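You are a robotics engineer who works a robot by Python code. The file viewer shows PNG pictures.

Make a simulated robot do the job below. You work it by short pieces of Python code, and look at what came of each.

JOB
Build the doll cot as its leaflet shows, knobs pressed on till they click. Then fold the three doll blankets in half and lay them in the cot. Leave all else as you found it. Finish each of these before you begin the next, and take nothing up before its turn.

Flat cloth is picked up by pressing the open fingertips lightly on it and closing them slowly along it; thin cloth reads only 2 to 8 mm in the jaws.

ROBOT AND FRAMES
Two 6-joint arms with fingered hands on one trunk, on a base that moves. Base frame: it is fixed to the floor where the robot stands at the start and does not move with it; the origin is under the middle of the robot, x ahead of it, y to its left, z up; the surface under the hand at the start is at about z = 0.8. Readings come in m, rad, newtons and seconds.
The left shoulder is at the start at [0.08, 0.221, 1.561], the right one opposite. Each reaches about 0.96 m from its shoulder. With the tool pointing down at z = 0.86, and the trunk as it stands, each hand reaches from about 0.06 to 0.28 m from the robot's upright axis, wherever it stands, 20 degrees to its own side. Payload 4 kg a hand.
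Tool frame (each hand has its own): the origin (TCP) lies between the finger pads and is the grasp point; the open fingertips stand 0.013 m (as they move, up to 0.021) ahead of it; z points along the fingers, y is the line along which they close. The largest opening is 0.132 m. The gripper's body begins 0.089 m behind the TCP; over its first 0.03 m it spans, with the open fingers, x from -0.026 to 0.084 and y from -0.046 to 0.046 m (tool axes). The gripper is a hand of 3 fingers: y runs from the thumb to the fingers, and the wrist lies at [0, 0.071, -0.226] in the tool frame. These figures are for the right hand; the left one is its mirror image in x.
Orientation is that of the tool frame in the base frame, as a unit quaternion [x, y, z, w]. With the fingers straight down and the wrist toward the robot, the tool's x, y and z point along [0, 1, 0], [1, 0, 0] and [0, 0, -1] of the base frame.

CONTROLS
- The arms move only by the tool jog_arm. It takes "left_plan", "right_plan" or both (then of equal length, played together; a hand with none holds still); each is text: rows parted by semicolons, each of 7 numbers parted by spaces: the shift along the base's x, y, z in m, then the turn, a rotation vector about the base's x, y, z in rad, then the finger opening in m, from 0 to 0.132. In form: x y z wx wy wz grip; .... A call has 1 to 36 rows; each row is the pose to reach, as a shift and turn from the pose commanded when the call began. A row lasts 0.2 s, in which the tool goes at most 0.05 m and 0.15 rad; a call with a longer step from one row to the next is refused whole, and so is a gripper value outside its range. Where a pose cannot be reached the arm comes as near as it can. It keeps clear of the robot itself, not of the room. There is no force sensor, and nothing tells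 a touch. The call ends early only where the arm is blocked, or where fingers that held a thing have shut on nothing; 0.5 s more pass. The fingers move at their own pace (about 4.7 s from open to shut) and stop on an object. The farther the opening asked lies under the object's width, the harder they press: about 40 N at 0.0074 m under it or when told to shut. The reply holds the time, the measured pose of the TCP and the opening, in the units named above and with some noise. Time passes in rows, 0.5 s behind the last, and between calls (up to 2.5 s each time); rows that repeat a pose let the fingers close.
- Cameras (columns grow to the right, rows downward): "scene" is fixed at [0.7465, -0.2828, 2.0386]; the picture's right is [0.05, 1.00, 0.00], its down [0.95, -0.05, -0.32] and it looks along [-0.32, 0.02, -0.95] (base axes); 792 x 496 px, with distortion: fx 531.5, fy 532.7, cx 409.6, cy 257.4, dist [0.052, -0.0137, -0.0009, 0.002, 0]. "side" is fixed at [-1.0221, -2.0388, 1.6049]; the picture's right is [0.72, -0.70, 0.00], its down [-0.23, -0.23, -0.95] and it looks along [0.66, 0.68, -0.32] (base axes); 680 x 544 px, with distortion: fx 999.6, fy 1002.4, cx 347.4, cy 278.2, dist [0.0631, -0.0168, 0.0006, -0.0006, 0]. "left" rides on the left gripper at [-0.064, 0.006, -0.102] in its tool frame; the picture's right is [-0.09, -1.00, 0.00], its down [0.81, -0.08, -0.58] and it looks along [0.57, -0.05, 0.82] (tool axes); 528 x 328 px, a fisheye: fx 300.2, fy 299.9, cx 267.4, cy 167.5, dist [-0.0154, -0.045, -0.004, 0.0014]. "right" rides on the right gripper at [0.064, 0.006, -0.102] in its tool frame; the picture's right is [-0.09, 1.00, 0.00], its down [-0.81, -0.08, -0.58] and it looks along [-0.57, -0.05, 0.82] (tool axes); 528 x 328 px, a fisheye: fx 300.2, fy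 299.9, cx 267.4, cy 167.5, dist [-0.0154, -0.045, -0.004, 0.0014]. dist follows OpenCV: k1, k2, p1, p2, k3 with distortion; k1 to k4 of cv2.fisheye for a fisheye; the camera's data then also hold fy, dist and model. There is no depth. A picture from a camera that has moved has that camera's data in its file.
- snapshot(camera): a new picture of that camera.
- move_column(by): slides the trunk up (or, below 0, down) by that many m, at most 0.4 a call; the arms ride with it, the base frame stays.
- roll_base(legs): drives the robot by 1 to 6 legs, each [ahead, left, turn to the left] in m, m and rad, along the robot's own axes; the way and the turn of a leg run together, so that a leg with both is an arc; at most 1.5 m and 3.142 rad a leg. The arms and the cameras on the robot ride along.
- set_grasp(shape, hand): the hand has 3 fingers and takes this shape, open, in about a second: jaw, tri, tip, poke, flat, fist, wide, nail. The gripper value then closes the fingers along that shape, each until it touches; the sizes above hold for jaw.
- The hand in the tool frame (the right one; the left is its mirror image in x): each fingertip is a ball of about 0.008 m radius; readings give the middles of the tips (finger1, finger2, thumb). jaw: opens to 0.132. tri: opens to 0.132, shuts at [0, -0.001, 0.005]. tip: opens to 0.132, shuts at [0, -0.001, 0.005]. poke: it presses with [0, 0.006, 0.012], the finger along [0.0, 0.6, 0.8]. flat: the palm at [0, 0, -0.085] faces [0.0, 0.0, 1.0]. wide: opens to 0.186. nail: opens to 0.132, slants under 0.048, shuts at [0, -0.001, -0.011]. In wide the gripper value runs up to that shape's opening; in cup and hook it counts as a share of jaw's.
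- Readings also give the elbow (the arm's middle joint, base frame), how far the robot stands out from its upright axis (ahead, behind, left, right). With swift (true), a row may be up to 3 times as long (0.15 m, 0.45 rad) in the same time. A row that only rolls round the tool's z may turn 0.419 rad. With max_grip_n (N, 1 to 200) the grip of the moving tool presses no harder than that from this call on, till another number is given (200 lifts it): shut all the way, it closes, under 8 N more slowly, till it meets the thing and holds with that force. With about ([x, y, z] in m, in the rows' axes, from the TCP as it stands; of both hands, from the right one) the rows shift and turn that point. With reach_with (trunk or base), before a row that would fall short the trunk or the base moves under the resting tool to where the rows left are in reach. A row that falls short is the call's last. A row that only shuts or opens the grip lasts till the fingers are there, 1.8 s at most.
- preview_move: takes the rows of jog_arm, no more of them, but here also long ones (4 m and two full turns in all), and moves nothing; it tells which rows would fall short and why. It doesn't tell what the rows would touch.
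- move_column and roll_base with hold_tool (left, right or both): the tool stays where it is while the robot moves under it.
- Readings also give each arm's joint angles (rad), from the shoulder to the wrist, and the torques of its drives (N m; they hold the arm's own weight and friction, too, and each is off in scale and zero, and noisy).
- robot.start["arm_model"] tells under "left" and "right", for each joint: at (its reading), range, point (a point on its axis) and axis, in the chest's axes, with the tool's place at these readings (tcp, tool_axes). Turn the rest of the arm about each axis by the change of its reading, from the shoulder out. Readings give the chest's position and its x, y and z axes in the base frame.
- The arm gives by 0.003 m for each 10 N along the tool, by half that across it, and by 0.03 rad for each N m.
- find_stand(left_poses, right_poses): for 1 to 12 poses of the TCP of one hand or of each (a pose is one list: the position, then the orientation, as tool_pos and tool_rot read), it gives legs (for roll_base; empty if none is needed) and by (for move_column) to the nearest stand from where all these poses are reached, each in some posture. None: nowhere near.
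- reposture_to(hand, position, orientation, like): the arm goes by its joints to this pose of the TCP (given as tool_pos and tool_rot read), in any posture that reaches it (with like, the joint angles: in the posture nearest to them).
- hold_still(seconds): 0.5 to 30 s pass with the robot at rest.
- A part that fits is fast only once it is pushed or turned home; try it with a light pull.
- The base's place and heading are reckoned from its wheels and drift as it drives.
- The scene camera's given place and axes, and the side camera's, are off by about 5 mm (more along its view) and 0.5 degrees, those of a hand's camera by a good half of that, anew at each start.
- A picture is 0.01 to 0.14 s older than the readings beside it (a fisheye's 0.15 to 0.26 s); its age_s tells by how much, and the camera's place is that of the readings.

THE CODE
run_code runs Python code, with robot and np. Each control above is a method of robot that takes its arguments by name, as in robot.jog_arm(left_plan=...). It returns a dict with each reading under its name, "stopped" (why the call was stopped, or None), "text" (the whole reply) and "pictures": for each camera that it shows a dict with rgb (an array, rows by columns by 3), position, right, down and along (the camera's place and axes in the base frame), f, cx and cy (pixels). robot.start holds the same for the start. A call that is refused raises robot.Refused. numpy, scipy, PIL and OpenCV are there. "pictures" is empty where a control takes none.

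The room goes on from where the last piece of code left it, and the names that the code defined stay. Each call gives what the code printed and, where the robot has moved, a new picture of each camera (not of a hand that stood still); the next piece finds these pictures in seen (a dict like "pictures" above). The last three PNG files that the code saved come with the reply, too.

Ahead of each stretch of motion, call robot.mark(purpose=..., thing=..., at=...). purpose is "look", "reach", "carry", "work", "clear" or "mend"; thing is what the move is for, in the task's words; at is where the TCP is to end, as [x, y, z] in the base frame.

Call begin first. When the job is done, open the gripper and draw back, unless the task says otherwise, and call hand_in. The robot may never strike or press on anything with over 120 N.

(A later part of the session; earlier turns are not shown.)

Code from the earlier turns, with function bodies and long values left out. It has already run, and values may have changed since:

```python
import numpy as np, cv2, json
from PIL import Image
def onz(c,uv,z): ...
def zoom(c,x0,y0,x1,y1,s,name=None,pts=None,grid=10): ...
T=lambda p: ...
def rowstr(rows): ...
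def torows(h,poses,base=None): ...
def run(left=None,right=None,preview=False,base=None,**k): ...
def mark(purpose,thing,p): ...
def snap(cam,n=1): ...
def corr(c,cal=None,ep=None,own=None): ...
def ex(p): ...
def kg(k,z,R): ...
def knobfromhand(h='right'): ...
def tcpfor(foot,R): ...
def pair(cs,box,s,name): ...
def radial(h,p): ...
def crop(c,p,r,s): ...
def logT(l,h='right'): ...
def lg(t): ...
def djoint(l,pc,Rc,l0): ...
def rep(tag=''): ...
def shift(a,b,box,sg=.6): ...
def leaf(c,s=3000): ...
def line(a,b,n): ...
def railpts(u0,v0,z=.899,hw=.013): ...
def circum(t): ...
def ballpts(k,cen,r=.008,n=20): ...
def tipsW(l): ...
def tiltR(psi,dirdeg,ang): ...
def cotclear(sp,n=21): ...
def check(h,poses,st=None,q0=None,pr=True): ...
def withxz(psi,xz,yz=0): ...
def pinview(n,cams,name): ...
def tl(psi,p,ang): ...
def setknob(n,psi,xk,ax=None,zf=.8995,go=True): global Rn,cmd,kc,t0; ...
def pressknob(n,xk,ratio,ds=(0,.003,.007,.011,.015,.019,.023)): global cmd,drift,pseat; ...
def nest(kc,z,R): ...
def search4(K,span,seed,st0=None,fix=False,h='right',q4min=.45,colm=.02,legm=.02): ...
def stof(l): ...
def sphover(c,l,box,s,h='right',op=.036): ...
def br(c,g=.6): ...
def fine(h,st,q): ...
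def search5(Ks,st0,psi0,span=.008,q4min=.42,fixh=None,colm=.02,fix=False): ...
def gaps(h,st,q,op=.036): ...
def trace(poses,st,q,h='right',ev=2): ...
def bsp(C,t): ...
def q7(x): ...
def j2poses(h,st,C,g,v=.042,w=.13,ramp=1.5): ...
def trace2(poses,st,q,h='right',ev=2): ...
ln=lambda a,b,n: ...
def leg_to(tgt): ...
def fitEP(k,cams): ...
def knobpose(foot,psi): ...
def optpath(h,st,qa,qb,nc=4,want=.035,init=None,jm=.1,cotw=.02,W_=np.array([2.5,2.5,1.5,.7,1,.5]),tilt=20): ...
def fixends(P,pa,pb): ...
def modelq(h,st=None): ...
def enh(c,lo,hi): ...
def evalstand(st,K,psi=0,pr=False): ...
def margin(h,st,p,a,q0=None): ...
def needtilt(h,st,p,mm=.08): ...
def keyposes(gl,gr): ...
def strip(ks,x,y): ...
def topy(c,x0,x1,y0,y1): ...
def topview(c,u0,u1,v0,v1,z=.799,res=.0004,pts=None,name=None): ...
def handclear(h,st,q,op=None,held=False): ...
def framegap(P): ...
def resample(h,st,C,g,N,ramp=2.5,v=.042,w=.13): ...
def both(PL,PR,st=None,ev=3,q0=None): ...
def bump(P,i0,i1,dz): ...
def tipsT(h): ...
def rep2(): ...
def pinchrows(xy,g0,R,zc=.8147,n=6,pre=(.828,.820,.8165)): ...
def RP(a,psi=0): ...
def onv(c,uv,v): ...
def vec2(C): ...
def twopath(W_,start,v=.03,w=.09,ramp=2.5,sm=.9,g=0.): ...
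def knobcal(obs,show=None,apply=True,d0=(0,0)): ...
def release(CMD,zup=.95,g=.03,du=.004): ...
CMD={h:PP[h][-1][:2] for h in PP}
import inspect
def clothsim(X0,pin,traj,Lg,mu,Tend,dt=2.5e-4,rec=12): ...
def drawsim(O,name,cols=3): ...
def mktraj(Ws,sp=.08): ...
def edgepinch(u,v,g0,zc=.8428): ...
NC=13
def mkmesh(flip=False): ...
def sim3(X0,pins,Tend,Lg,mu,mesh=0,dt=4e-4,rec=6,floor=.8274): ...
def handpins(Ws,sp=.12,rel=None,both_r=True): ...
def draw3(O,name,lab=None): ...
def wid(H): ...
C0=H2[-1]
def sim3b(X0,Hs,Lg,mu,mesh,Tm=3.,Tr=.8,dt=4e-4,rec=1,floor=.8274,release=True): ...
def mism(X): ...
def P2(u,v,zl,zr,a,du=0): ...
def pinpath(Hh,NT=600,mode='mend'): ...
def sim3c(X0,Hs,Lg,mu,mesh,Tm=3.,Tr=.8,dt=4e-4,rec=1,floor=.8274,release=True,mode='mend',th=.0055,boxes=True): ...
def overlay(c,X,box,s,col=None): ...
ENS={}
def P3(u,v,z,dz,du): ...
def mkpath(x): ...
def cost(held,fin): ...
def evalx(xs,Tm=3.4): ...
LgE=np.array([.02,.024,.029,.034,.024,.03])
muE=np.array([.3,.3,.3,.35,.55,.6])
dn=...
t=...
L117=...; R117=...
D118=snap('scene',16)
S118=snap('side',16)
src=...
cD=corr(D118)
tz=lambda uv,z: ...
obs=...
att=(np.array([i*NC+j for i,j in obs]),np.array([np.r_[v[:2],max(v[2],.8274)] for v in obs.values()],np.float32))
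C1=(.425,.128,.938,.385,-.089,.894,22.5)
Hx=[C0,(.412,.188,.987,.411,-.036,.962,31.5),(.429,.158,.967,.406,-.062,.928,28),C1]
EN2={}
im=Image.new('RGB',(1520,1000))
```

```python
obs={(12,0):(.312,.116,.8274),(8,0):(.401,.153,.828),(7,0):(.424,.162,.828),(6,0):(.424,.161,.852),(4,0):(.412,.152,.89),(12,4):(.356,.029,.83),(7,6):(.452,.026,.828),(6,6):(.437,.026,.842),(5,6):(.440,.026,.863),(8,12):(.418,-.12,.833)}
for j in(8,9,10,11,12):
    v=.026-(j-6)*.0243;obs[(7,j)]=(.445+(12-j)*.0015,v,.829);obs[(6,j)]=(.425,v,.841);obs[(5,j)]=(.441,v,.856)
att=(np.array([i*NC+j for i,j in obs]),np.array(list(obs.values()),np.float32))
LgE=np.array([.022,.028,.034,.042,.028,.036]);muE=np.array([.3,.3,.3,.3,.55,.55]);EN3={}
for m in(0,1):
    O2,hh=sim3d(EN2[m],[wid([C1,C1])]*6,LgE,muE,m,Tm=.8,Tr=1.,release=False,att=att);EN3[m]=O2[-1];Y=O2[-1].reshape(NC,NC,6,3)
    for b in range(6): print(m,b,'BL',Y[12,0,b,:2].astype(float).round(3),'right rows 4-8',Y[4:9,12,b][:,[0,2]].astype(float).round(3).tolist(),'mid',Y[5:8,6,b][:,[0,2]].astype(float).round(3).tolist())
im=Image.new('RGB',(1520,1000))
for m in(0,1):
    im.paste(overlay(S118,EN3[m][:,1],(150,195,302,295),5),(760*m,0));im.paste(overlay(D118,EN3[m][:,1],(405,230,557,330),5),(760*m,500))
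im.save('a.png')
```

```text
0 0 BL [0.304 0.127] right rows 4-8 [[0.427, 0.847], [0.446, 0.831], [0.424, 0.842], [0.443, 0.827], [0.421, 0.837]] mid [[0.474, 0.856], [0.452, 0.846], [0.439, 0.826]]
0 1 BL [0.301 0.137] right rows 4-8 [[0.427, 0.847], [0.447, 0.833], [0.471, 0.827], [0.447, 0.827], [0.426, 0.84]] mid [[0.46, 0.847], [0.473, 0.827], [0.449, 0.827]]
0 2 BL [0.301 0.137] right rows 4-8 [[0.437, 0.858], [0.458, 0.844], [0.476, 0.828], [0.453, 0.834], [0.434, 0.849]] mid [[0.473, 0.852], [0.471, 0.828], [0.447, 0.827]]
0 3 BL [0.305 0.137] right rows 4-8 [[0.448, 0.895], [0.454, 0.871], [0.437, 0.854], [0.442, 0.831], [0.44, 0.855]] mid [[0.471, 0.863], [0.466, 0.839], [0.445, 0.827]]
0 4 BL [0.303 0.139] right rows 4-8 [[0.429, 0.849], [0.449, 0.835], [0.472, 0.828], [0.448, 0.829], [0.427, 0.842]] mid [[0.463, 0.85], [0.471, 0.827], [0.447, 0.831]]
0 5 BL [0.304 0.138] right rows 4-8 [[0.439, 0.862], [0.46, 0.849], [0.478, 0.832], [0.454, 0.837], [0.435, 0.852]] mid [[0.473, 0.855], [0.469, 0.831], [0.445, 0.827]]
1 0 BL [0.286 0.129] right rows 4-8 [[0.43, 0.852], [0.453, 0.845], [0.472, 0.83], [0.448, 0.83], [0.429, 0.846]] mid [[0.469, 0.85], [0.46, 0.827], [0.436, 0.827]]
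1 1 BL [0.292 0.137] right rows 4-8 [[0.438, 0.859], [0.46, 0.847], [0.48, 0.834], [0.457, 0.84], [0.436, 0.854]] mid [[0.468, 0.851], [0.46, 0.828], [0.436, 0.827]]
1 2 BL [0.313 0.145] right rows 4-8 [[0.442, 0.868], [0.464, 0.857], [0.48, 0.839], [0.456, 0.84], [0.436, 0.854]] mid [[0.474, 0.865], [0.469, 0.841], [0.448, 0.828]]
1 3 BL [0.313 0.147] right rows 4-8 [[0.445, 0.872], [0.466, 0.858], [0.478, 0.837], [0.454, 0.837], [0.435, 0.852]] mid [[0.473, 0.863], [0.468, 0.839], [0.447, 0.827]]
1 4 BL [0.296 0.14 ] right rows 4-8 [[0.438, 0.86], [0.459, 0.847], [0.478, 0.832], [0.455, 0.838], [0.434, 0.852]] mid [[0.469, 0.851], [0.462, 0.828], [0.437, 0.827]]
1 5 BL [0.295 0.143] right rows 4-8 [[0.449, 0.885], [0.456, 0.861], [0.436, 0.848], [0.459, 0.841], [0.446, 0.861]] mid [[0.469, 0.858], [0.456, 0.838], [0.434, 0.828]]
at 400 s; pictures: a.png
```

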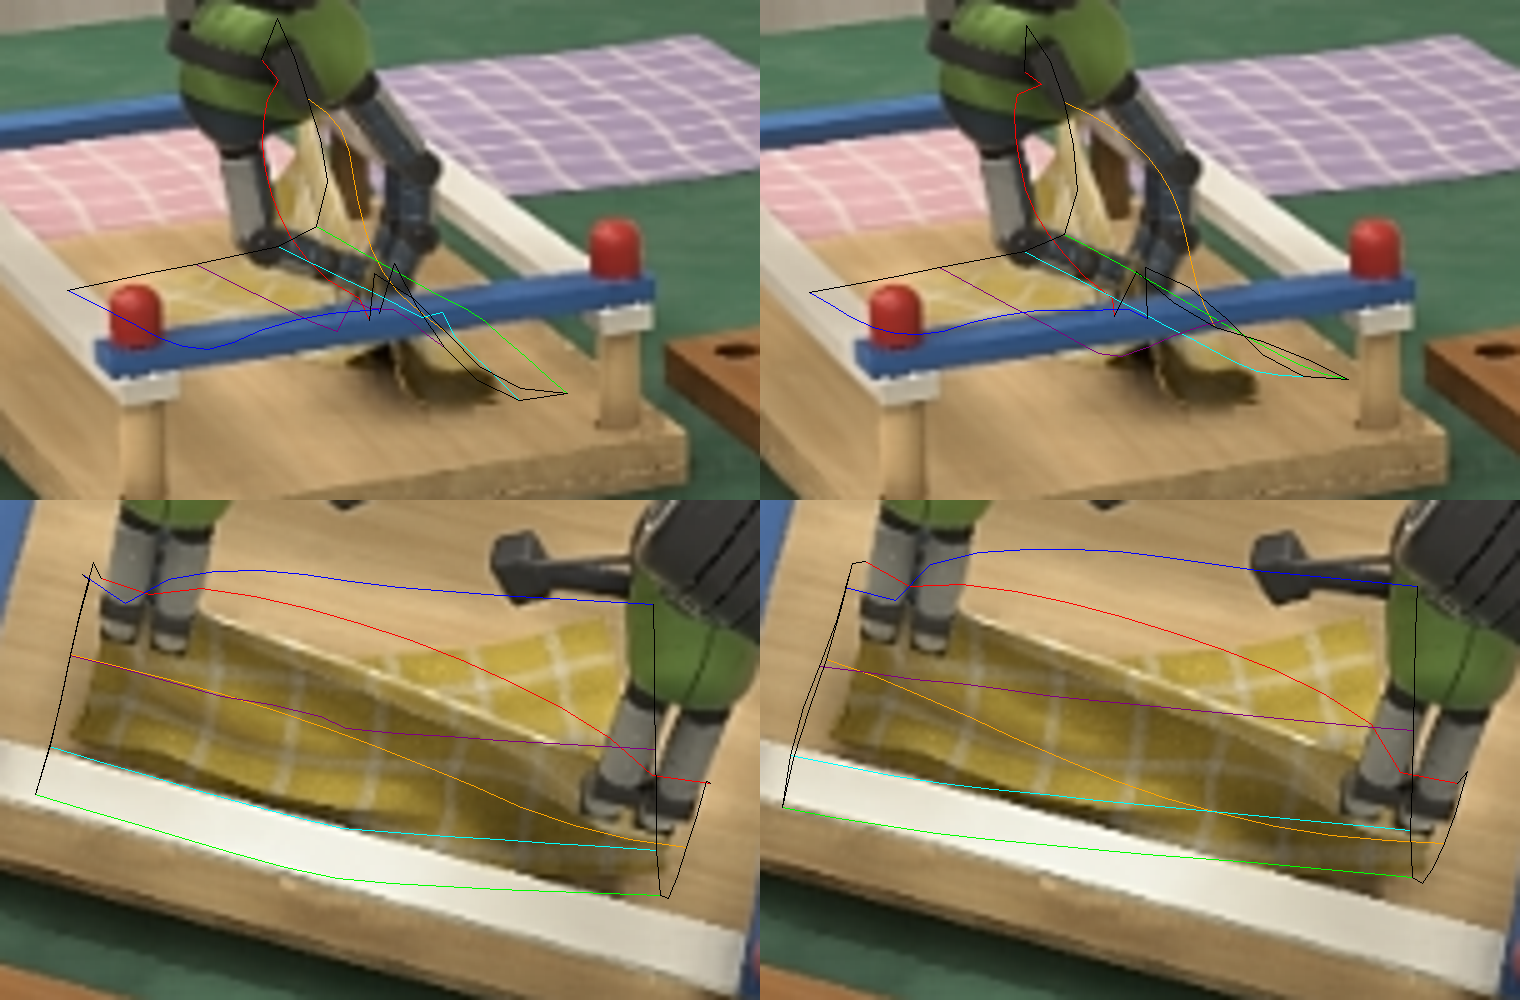

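```python
def wid(H): return [(a[0]-.003,a[1]+.005,a[2]+.007*min(1,(a[2]-.84)/.04),a[3]-.003,a[4]-.0135,a[5]+.009*min(1,(a[5]-.84)/.04),a[6]*.3) for a in H]
obs={(12,0):(.312,.116,.8274),(8,0):(.401,.153,.828),(7,0):(.424,.162,.829),(6,0):(.426,.161,.852),(4,0):(.414,.152,.89),(12,4):(.356,.029,.83),(12,6):(.374,-.016,.835),(6,6):(.452,.026,.83),(5,6):(.445,.026,.853),(6,12):(.446,-.122,.828),(5,12):(.444,-.122,.85),(8,12):(.402,-.122,.842)}
att=(np.array([i*NC+j for i,j in obs]),np.array(list(obs.values()),np.float32))
LgE=np.array([.017,.02,.024,.028,.02,.026]);muE=np.array([.3,.3,.3,.3,.55,.55]);EN3={}
for m in(0,1):
    O2,hh=sim3d(EN2[m],[wid([C1,C1])]*6,LgE,muE,m,Tm=.8,Tr=.6,release=False,att=att);EN3[m]=O2[-1];print(O2[-1,12*NC,:,:2].astype(float).round(3).tolist())
im=Image.new('RGB',(1520,1000))
for m in(0,1):
    im.paste(overlay(S118,EN3[m][:,1],(150,195,302,295),5),(760*m,0));im.paste(overlay(D118,EN3[m][:,1],(405,230,557,330),5),(760*m,500))
im.save('a.png')
def evalH(Hs,Tm=2.):
    R_=[]
    for m in(0,1):
        O,held=sim3c(np.concatenate([EN3[m]]*len(Hs),1),[wid(x) for x in Hs for _ in range(6)],np.tile(LgE,len(Hs)),np.tile(muE,len(Hs)),m,Tm=Tm,Tr=.5);R_.append(np.array(cost(held,O[-1])).reshape(4,len(Hs),6))
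    return np.concatenate(R_,2)
Hs=[[C1,P3(.36,.005,.875,.016,.014),P3(.337,.005,.846,0,0)],
    [C1,P3(.375,.0,.895,.022,.02),P3(.345,-.005,.872,.012,.008),P3(.335,-.005,.846,0,0)],
    [C1,P3(.385,-.005,.905,.025,.025),P3(.35,-.005,.88,.02,.014),P3(.335,-.005,.846,0,0)],
    [C1,P3(.385,-.005,.895,.03,.035),P3(.36,-.005,.875,.025,.025),P3(.335,-.005,.846,0,0)],
    [C1,P3(.39,.0,.905,.035,.04),P3(.37,-.008,.885,.035,.035),P3(.35,-.005,.87,.02,.015),P3(.335,-.005,.846,0,0)],
    [C1,P3(.37,-.0,.905,.015,.005),P3(.338,-.005,.875,.008,.002),P3(.335,-.005,.846,0,0)]]
Rr=evalH(Hs)
for i in range(len(Hs)): print(i,Rr[0,i].mean().round(3));print(Rr[1:,i].astype(float).round(3))
```

```text
[[0.309, 0.114], [0.303, 0.122], [0.3, 0.127], [0.292, 0.126], [0.306, 0.118], [0.306, 0.123]]
[[0.29, 0.131], [0.294, 0.134], [0.289, 0.13], [0.289, 0.132], [0.301, 0.137], [0.299, 0.138]]
0 0.003
[[0.001 0.001 0.001 0.001 0.001 0.001 0.001 0.001 0.001 0.001 0.001 0.001]
 [0.003 0.002 0.002 0.002 0.003 0.002 0.002 0.003 0.002 0.002 0.003 0.002]
 [0.001 0.001 0.002 0.001 0.001 0.001 0.001 0.001 0.001 0.001 0.001 0.001]]
1 0.003
[[0.001 0.001 0.001 0.001 0.001 0.001 0.001 0.001 0.001 0.001 0.001 0.001]
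 [0.003 0.003 0.002 0.003 0.004 0.003 0.002 0.003 0.002 0.002 0.003 0.002]
 [0.001 0.001 0.001 0.001 0.001 0.001 0.001 0.001 0.001 0.001 0.001 0.001]]
2 0.003
[[0.001 0.001 0.001 0.001 0.001 0.001 0.001 0.001 0.001 0.001 0.001 0.001]
 [0.005 0.003 0.002 0.003 0.003 0.002 0.002 0.003 0.002 0.002 0.003 0.002]
 [0.001 0.001 0.001 0.001 0.001 0.001 0.001 0.001 0.001 0.001 0.001 0.001]]
3 0.003
[[0.001 0.001 0.001 0.001 0.001 0.001 0.002 0.001 0.001 0.001 0.001 0.001]
 [0.003 0.002 0.003 0.003 0.002 0.002 0.013 0.003 0.001 0.002 0.003 0.002]
 [0.001 0.001 0.001 0.001 0.001 0.001 0.001 0.001 0.001 0.001 0.001 0.001]]
4 0.003
[[0.001 0.001 0.001 0.001 0.001 0.001 0.001 0.001 0.001 0.001 0.001 0.001]
 [0.007 0.002 0.002 0.002 0.002 0.002 0.001 0.003 0.003 0.002 0.003 0.002]
 [0.001 0.001 0.001 0.001 0.001 0.001 0.001 0.001 0.001 0.001 0.001 0.001]]
5 0.009
[[0.002 0.003 0.003 0.002 0.002 0.002 0.004 0.006 0.005 0.007 0.003 0.003]
 [0.008 0.01  0.009 0.005 0.008 0.006 0.011 0.013 0.013 0.015 0.007 0.008]
 [0.001 0.001 0.001 0.001 0.002 0.001 0.001 0.001 0.001 0.001 0.001 0.001]]
at 400 s; pictures: a.png
```

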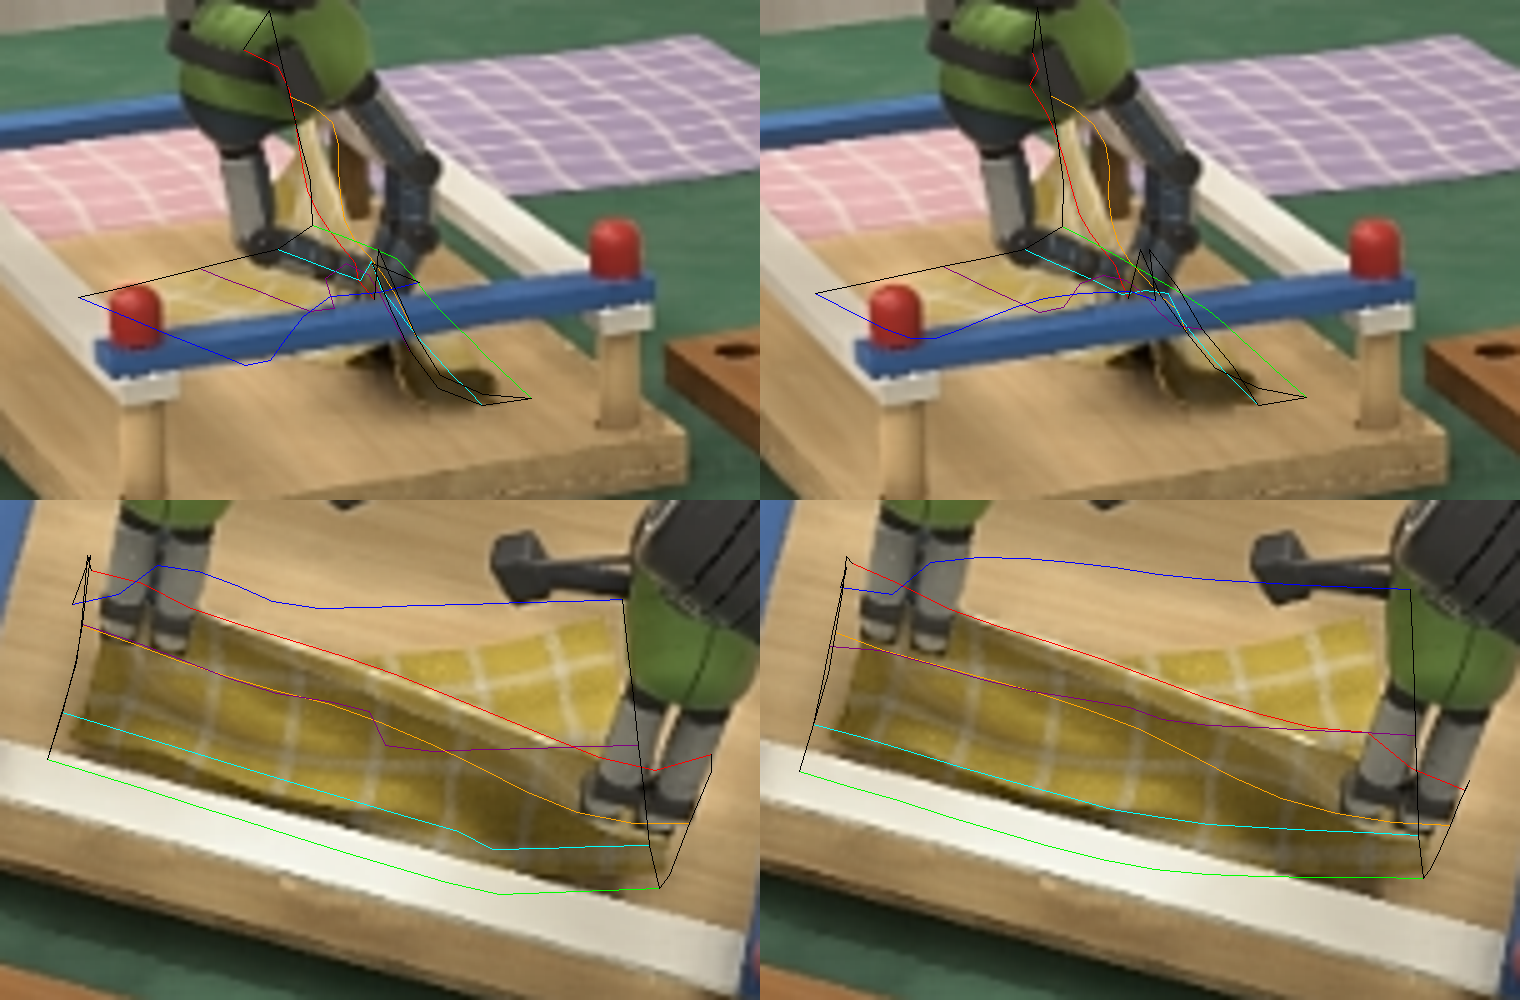

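```python
dn=twopath([(.389,.004,.914,.872,17,.1075,.029),(.367,-.003,.888,.857,12,.1095,.022)],CMD,v=.014,w=.06,ramp=1.5,sm=.6)
q=both(dn['left'],dn['right'],ev=1)
mark('mend','yellow doll blanket',dn['left'][-1][0])
r=run(left=dn['left'],right=dn['right'],base=CMD)
for h in dn: CMD[h]=dn[h][-1][:2]
print(r['stopped'])
L119=snap('left',4);R119=snap('right',4);D119=snap('scene',10);S119=snap('side',8)
topview(D119,.18,.56,-.24,.28,z=.83,res=.0005,name='c.png')
zoom(S119,150,205,280,295,7,'b.png',grid=0)
im=Image.new('RGB',(1400,800));im.paste(topview(L119,.26,.48,.02,.20,z=.827,res=.0003),(0,0));im.paste(topview(R119,.26,.48,-.18,.0,z=.827,res=.0003),(700,0));im.save('a.png')
```

```text
0 | [0.424 0.128 0.935] psi 0.0 xz 0.0 yz 21.8 m0.12 q4 1.67 fr 0.047 | [ 0.382 -0.09   0.891] psi 0.0 xz 0.0 yz 21.8 m0.25 q4 1.63 fr 0.046 aa 0.067
 1 | [0.422 0.121 0.926] psi 0.0 xz 0.0 yz 19.9 m0.11 q4 1.62 fr 0.041 | [ 0.373 -0.095  0.883] psi 0.0 xz 0.0 yz 19.9 m0.24 q4 1.61 fr 0.041 aa 0.068
 2 | [0.418 0.115 0.918] psi 0.0 xz 0.0 yz 17.9 m0.11 q4 1.58 fr 0.037 | [ 0.364 -0.101  0.876] psi 0.0 xz 0.0 yz 17.9 m0.23 q4 1.59 fr 0.035 aa 0.070
 3 | [0.412 0.111 0.909] psi 0.0 xz 0.0 yz 16.1 m0.10 q4 1.54 fr 0.038 | [ 0.357 -0.105  0.869] psi 0.0 xz 0.0 yz 16.1 m0.21 q4 1.57 fr 0.031 aa 0.070
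 4 | [0.402 0.109 0.9  ] psi 0.0 xz 0.0 yz 14.3 m0.10 q4 1.51 fr 0.044 | [ 0.352 -0.108  0.864] psi 0.0 xz 0.0 yz 14.3 m0.20 q4 1.55 fr 0.028 aa 0.067
 5 | [0.392 0.107 0.891] psi 0.0 xz 0.0 yz 12.6 m0.11 q4 1.48 fr 0.051 | [ 0.347 -0.111  0.859] psi 0.0 xz 0.0 yz 12.6 m0.19 q4 1.52 fr 0.023 aa 0.065
 6 | [0.389 0.106 0.888] psi 0.0 xz 0.0 yz 12.0 m0.11 q4 1.47 fr 0.053 | [ 0.345 -0.112  0.857] psi 0.0 xz 0.0 yz 12.0 m0.18 q4 1.51 fr 0.022 aa 0.064
{'aa': 0.064, 'frame': 0.022, 'leaf': 0.246, 'm': 0.104, 'e': 0.0}
t 401.5 stand [-0.0009  0.0226 -0.0019  1.5781]
  left [0.3892 0.1043 0.888 ] psi 0.1 xz 0.2 yz 12.1 op 0.0081 q [-0.396 -0.033  1.485  0.192 -1.901  0.421]
  right [ 0.3448 -0.1139  0.8568] psi 0.0 xz -0.0 yz 11.8 op 0.0068 q [-0.284 -0.166  1.524  0.136 -1.829  0.284]
None
at 401 s; pictures: scene, right, left, side, c.png, b.png, a.png
```

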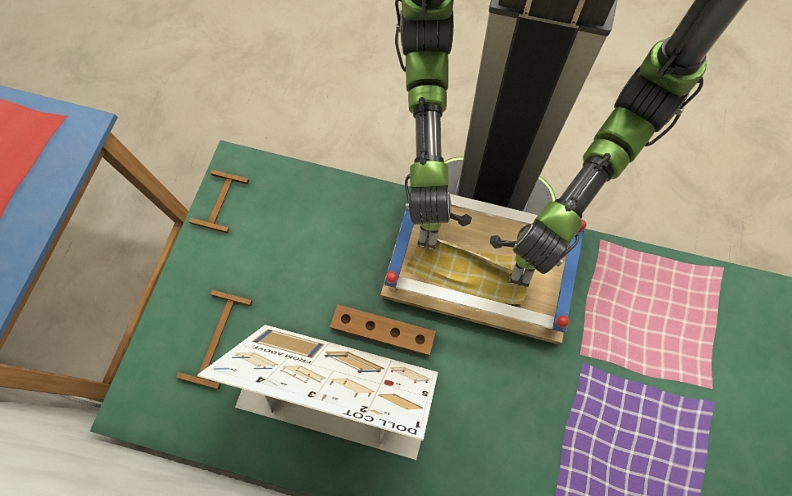

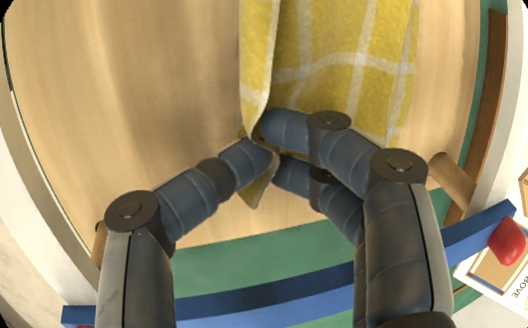

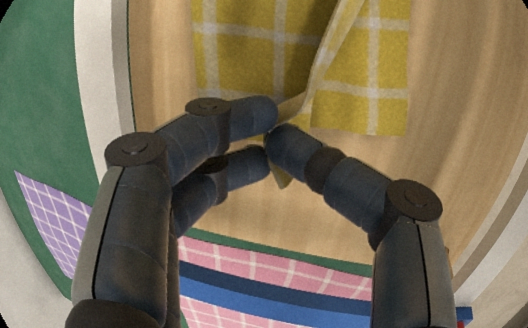

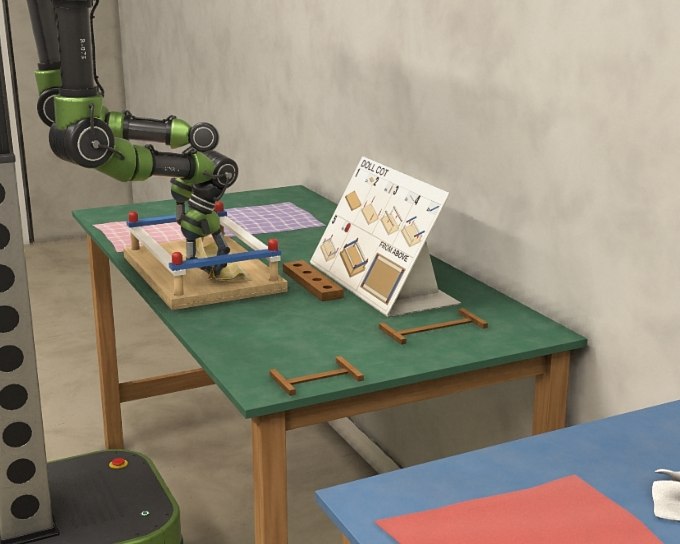

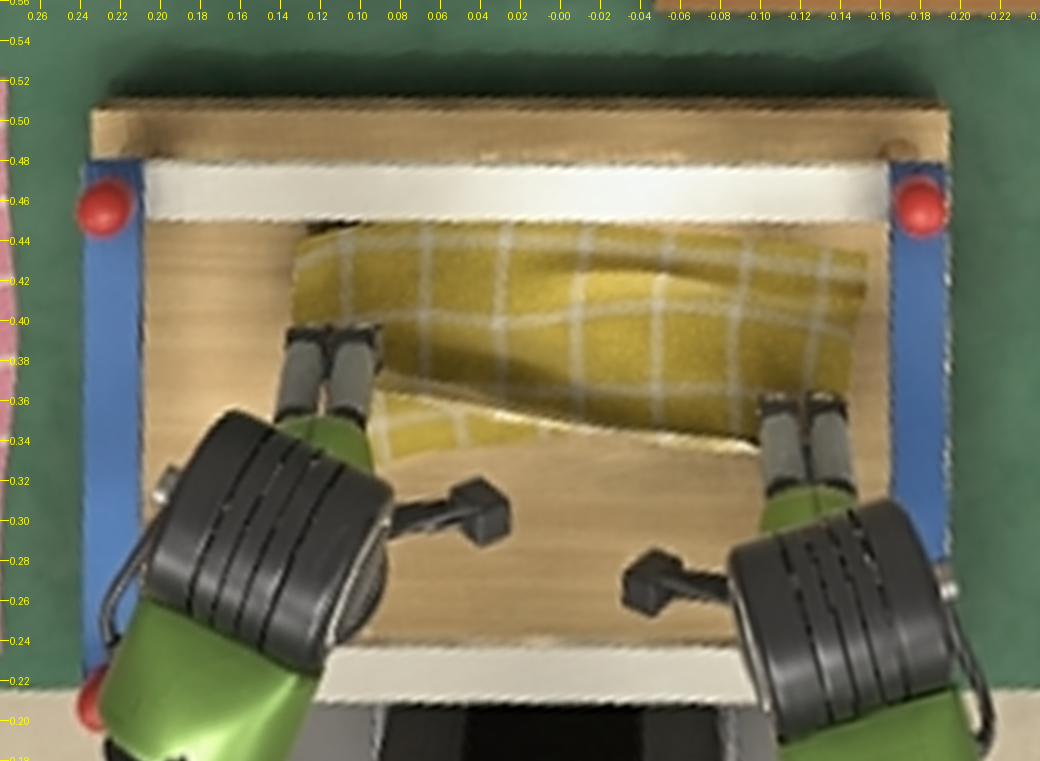

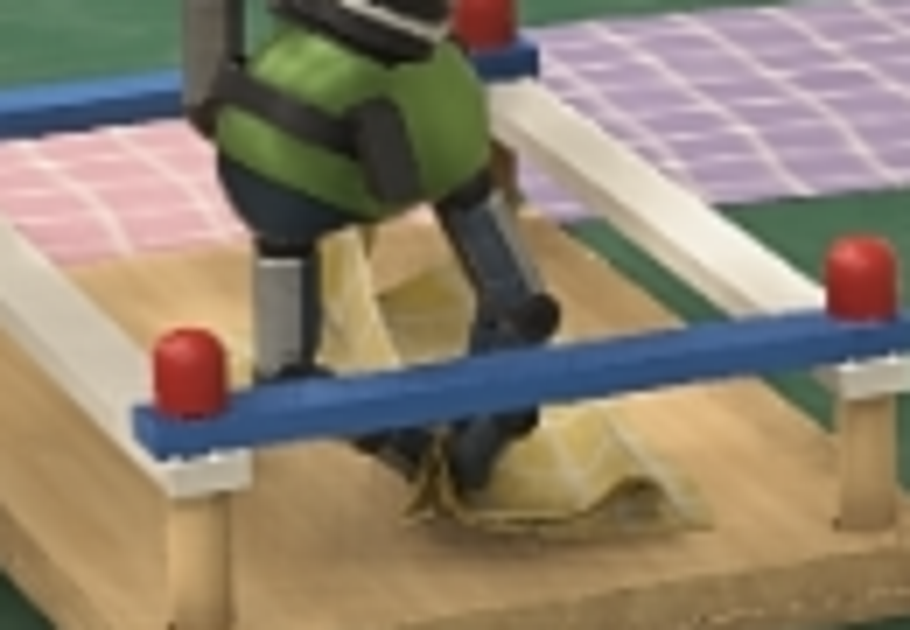

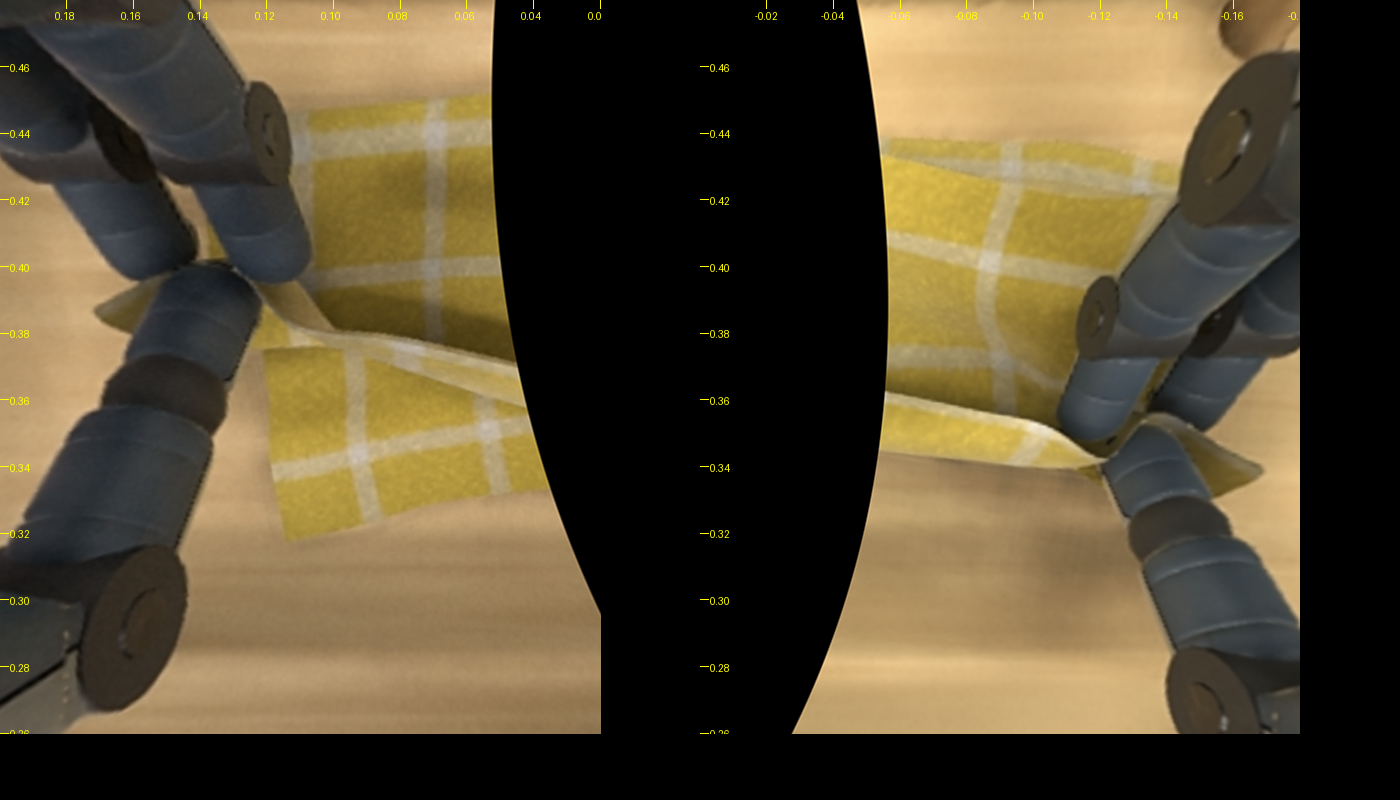

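```python
dn=twopath([(.352,-.001,.866,.851,8.5,.1115,.009),(.343,.003,.849,.848,6,.1125,.003)],CMD,v=.014,w=.06,ramp=1.5,sm=.6)
for h in dn:
    p,R,_=dn[h][-1];dn[h]+=[(p,R,.014),(p+[-.002,0,0],R,.022),(p+[-.003,0,.001],R,.031)]
e={h:dn[h][-1][:2] for h in dn};x=vec2(e)
up=twopath([(x[0]+.004,x[1],.885,.885,12,x[5]),(x[0]+.004,.02,.945,.945,23,.113)],e,v=.028,w=.08,ramp=1.5,g=.034)
PL=dn['left']+up['left'];PR=dn['right']+up['right']
q=both(PL,PR,ev=2)
mark('mend','yellow doll blanket',dn['left'][-1][0])
n1=len(dn['left'])-3
r=run(left=PL[:n1],right=PR[:n1],base=CMD);CMD['left']=PL[n1-1][:2];CMD['right']=PR[n1-1][:2];print(r['stopped'])
L120=snap('left',3);R120=snap('right',3)
im=Image.new('RGB',(1400,800));im.paste(topview(L120,.26,.48,.02,.20,z=.827,res=.0003),(0,0));im.paste(topview(R120,.26,.48,-.18,.0,z=.827,res=.0003),(700,0));im.save('a.png')
D120=snap('scene',8);topview(D120,.18,.56,-.24,.28,z=.83,res=.0005,name='c.png')
```

```text
0 | [0.385 0.107 0.885] psi 0.0 xz 0.0 yz 11.4 m0.11 q4 1.47 fr 0.056 | [ 0.345 -0.112  0.856] psi 0.0 xz 0.0 yz 11.4 m0.17 q4 1.50 fr 0.022 aa 0.062
 2 | [0.359 0.111 0.863] psi 0.0 xz 0.0 yz 8.2 m0.12 q4 1.41 fr 0.041 | [ 0.342 -0.112  0.851] psi 0.0 xz 0.0 yz 8.2 m0.14 q4 1.45 fr 0.021 aa 0.056
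 4 | [0.346 0.116 0.849] psi 0.0 xz 0.0 yz 6.0 m0.13 q4 1.37 fr 0.027 | [ 0.34  -0.11   0.848] psi 0.0 xz 0.0 yz 6.0 m0.12 q4 1.41 fr 0.020 aa 0.055
 6 | [0.344 0.116 0.849] psi 0.0 xz 0.0 yz 6.0 m0.13 q4 1.37 fr 0.021 | [ 0.338 -0.11   0.848] psi 0.0 xz 0.0 yz 6.0 m0.12 q4 1.42 fr 0.015 aa 0.055
 8 | [0.343 0.116 0.857] psi 0.0 xz 0.0 yz 7.2 m0.13 q4 1.42 fr 0.019 | [ 0.338 -0.109  0.856] psi 0.0 xz 0.0 yz 7.2 m0.11 q4 1.47 fr 0.014 aa 0.055
10 | [0.344 0.12  0.898] psi 0.0 xz 0.0 yz 14.5 m0.12 q4 1.66 fr 0.038 | [ 0.343 -0.105  0.898] psi 0.0 xz 0.0 yz 14.5 m0.11 q4 1.69 fr 0.031 aa 0.055
12 | [0.344 0.131 0.938] psi 0.0 xz 0.0 yz 21.8 m0.13 q4 1.86 fr 0.060 | [ 0.344 -0.095  0.938] psi 0.0 xz 0.0 yz 21.8 m0.13 q4 1.87 fr 0.058 aa 0.056
13 | [0.344 0.133 0.945] psi 0.0 xz 0.0 yz 23.0 m0.14 q4 1.89 fr 0.063 | [ 0.344 -0.093  0.945] psi 0.0 xz 0.0 yz 23.0 m0.14 q4 1.90 fr 0.062 aa 0.056
{'aa': 0.055, 'frame': 0.012, 'leaf': 0.268, 'm': 0.104, 'e': 0.0}
t 403.1 stand [-0.001   0.0228 -0.0019  1.5781]
  left [0.3457 0.1135 0.8488] psi 0.1 xz -0.0 yz 6.1 op 0.0079 q [-0.391 -0.056  1.381  0.225 -1.871  0.401]
  right [ 0.3398 -0.1112  0.8483] psi 0.1 xz -0.0 yz 5.9 op 0.007 q [-0.276 -0.103  1.426  0.161 -1.895  0.279]
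None
at 403 s; pictures: scene, right, left, side, a.png, c.png
```

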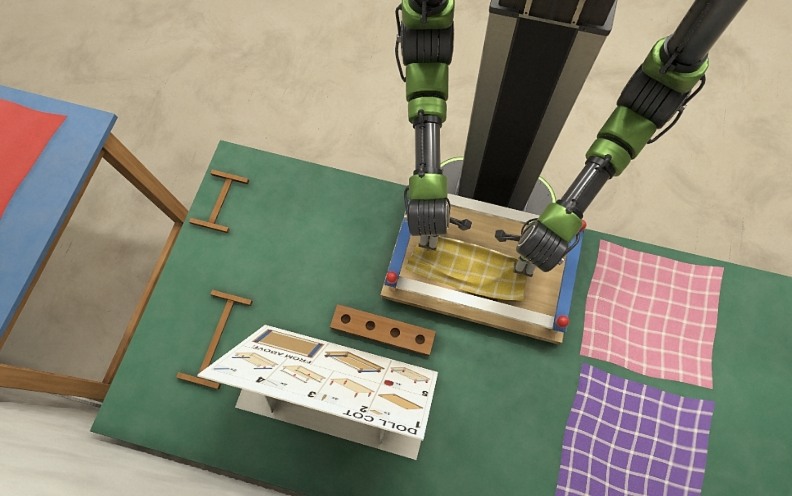

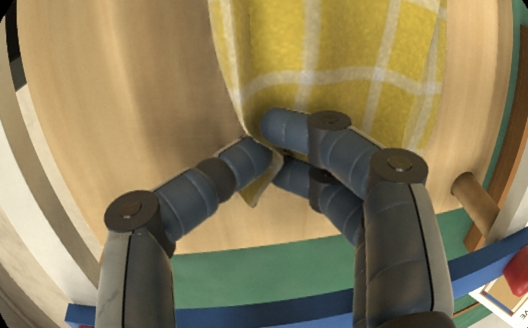

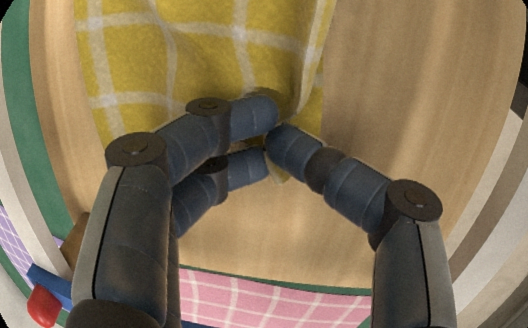

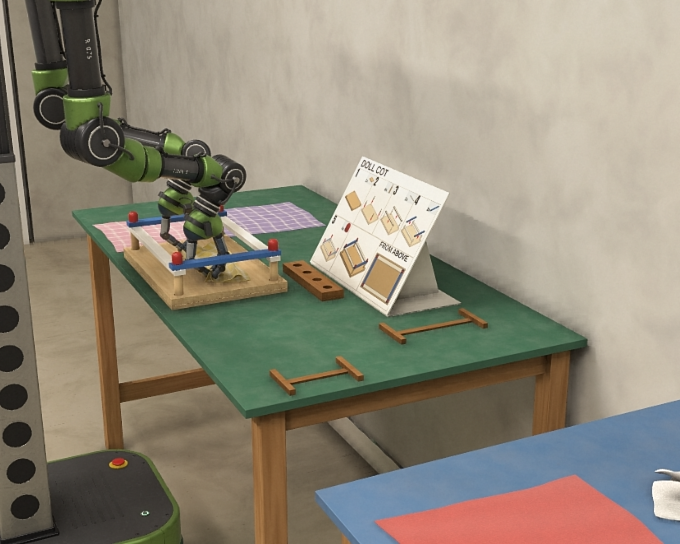

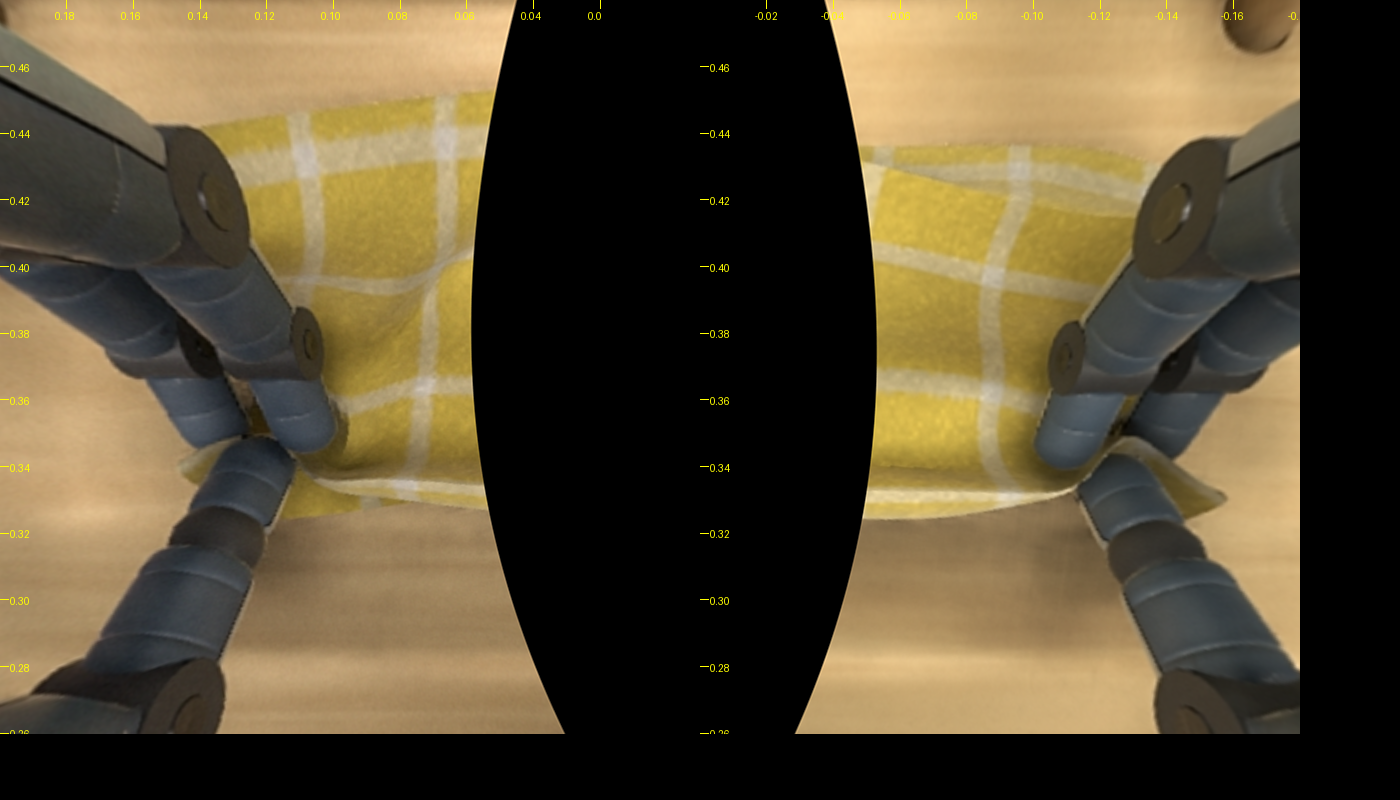

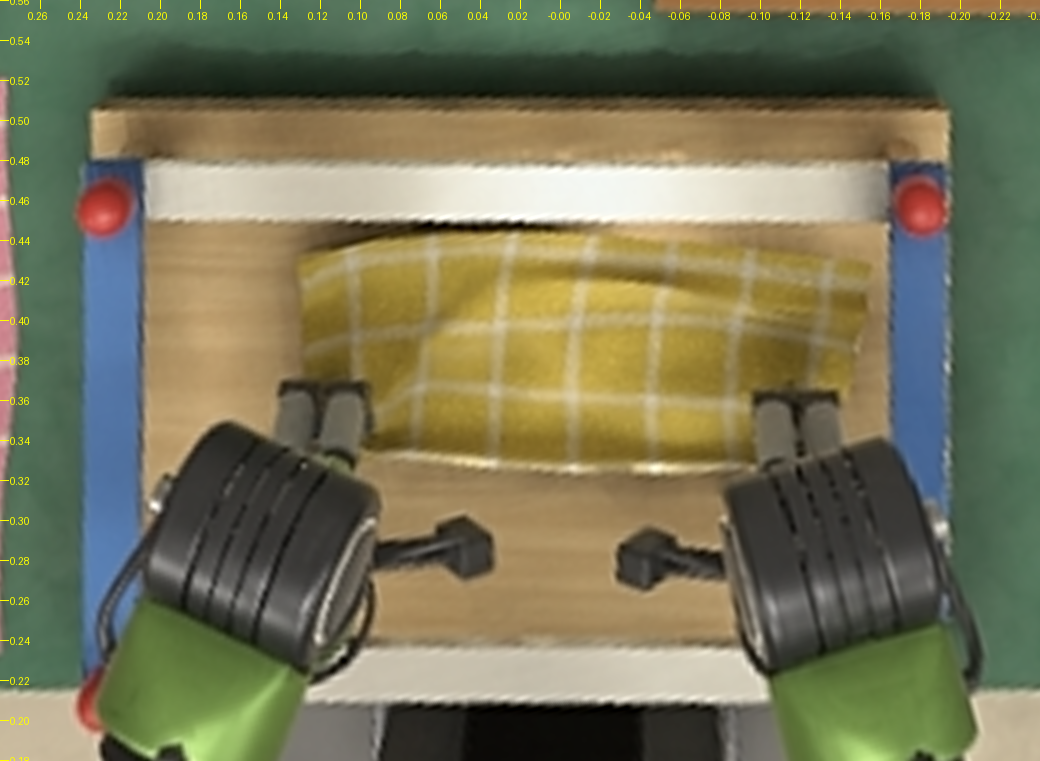

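```python
v=CMD['right'][0][1]
Bq=[(np.array([u,v,z]),RP(a),gg) for u,z,a,gg in((.339,.848,5.5,.014),(.336,.849,5,.021),(.333,.851,4.5,.028),(.331,.853,4.5,.034),(.331,.853,4.5,.034))]
q=both([CMD['left']+(0.,)],Bq,ev=0)
mark('mend','yellow doll blanket',Bq[-1][0])
r=run(right=Bq,base=CMD);CMD['right']=Bq[-1][:2];print(r['stopped']);print(tipsT('right').round(4))
R121=snap('right',4);D121=snap('scene',8);S121=snap('side',8)
topview(R121,.26,.48,-.18,-.03,z=.829,res=.00025,name='a.png',pts=tipsT('right'))
topview(D121,.18,.56,-.24,.28,z=.83,res=.0005,name='c.png');zoom(S121,170,225,270,295,9,'b.png',grid=0)
```

```text
{'aa': 0.055, 'frame': 0.009, 'leaf': 0.268, 'm': 0.08, 'e': 0.0}
t 404.4 stand [-0.0011  0.0226 -0.0019  1.5781]
  left [0.3457 0.1133 0.8489] psi 0.1 xz -0.0 yz 6.1 op 0.0079 q [-0.391 -0.056  1.381  0.227 -1.871  0.401]
  right [ 0.3309 -0.1115  0.8528] psi 0.1 xz 0.1 yz 4.3 op 0.0329 q [-0.278 -0.113  1.447  0.169 -1.93   0.284]
None
[[ 0.3563 -0.0994  0.8505]
 [ 0.3552 -0.1234  0.8502]
 [ 0.3052 -0.1118  0.8464]]
at 404 s; pictures: scene, right, side, a.png, c.png, b.png
```

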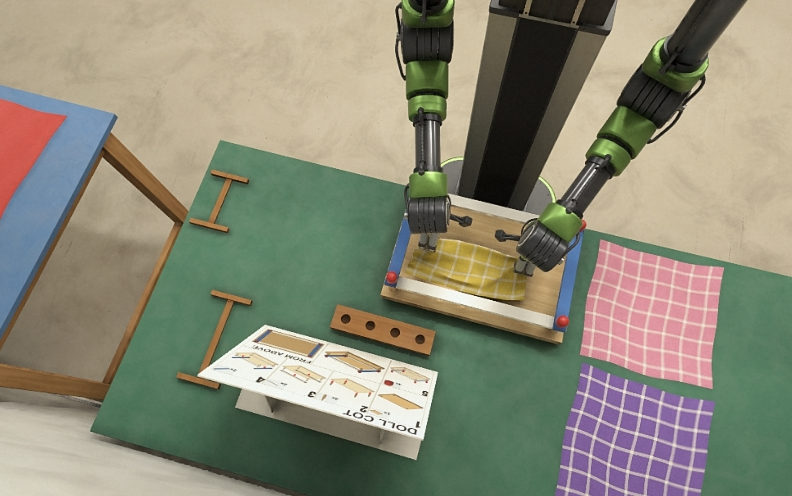

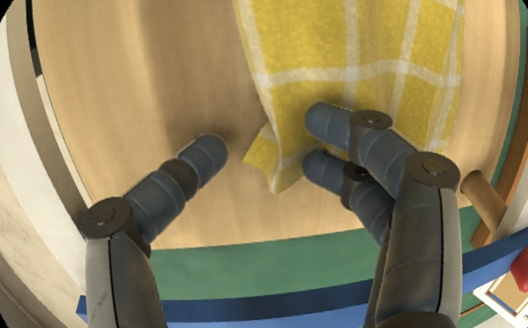

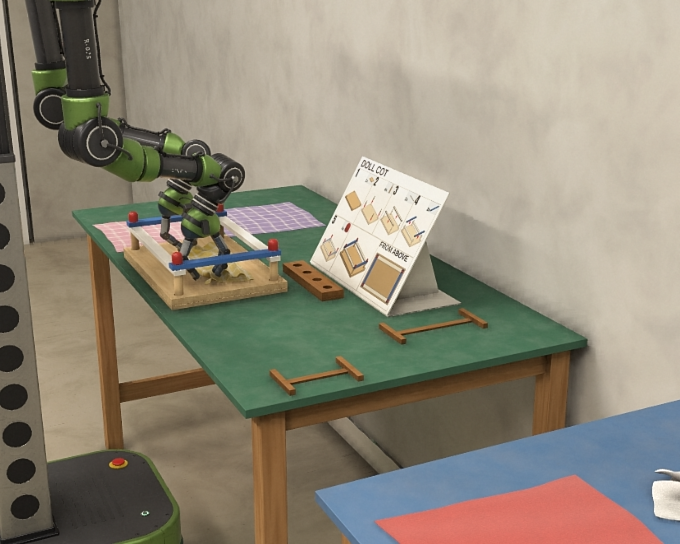

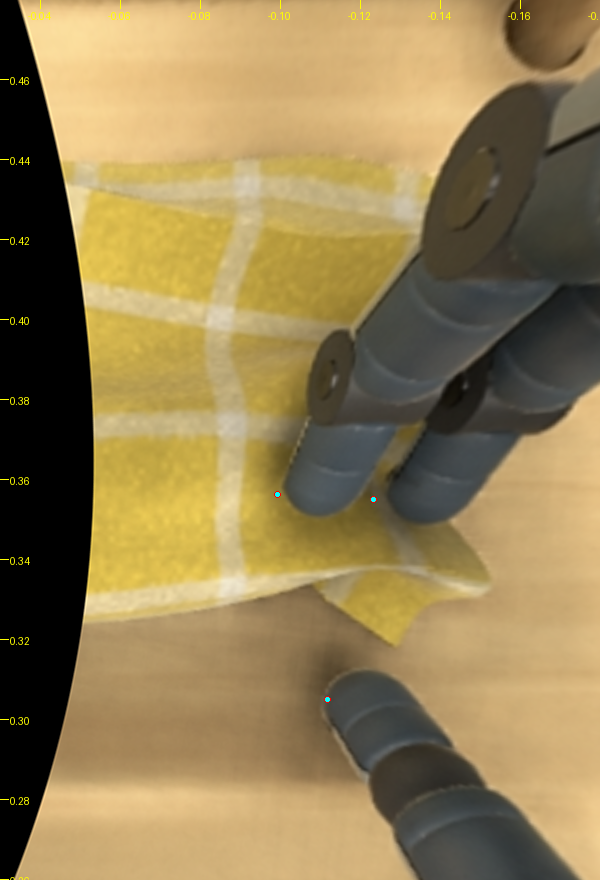

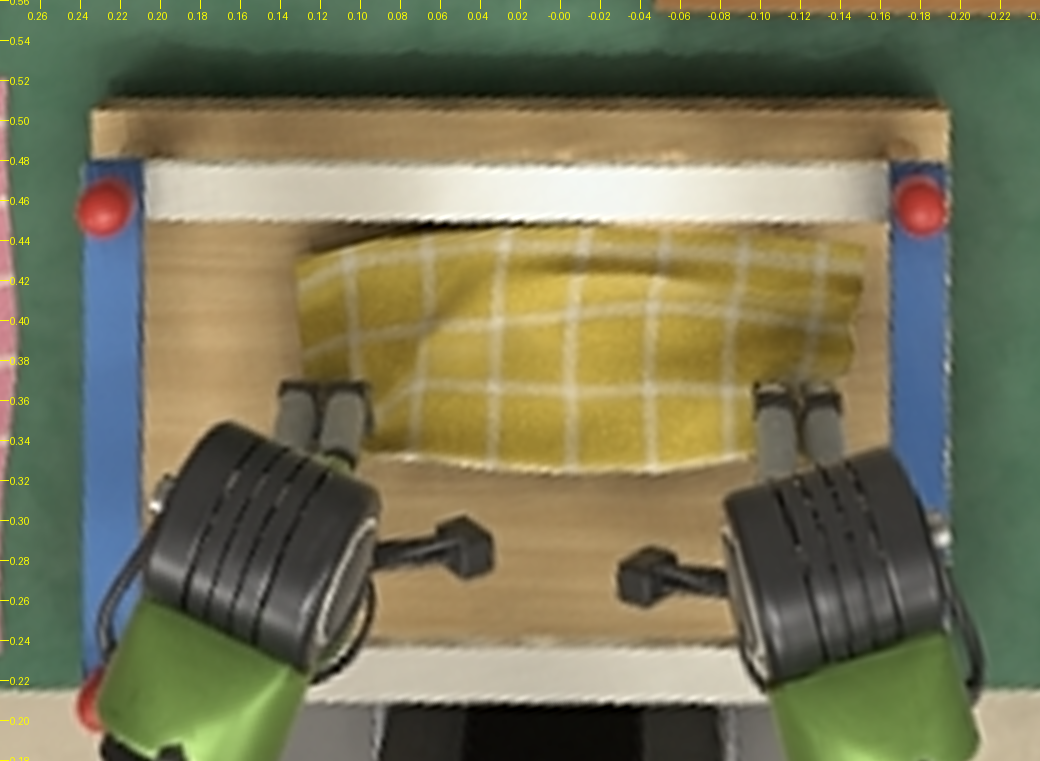

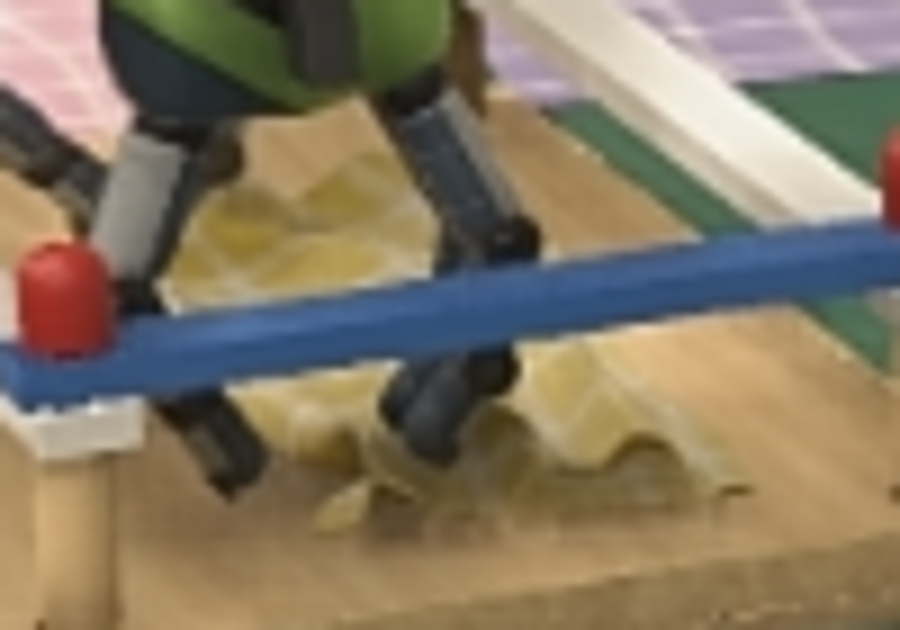

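```python
R122=snap('right',12);S122=snap('side',24)
zoom(R122,200,20,400,220,5,'a.png',grid=20)
zoom(S122,190,255,260,292,18,'b.png',grid=5)
L122=snap('left',8);zoom(L122,150,0,360,200,4.5,'c.png',grid=20)
```

```text
at 404 s; pictures: a.png, b.png, c.png
```

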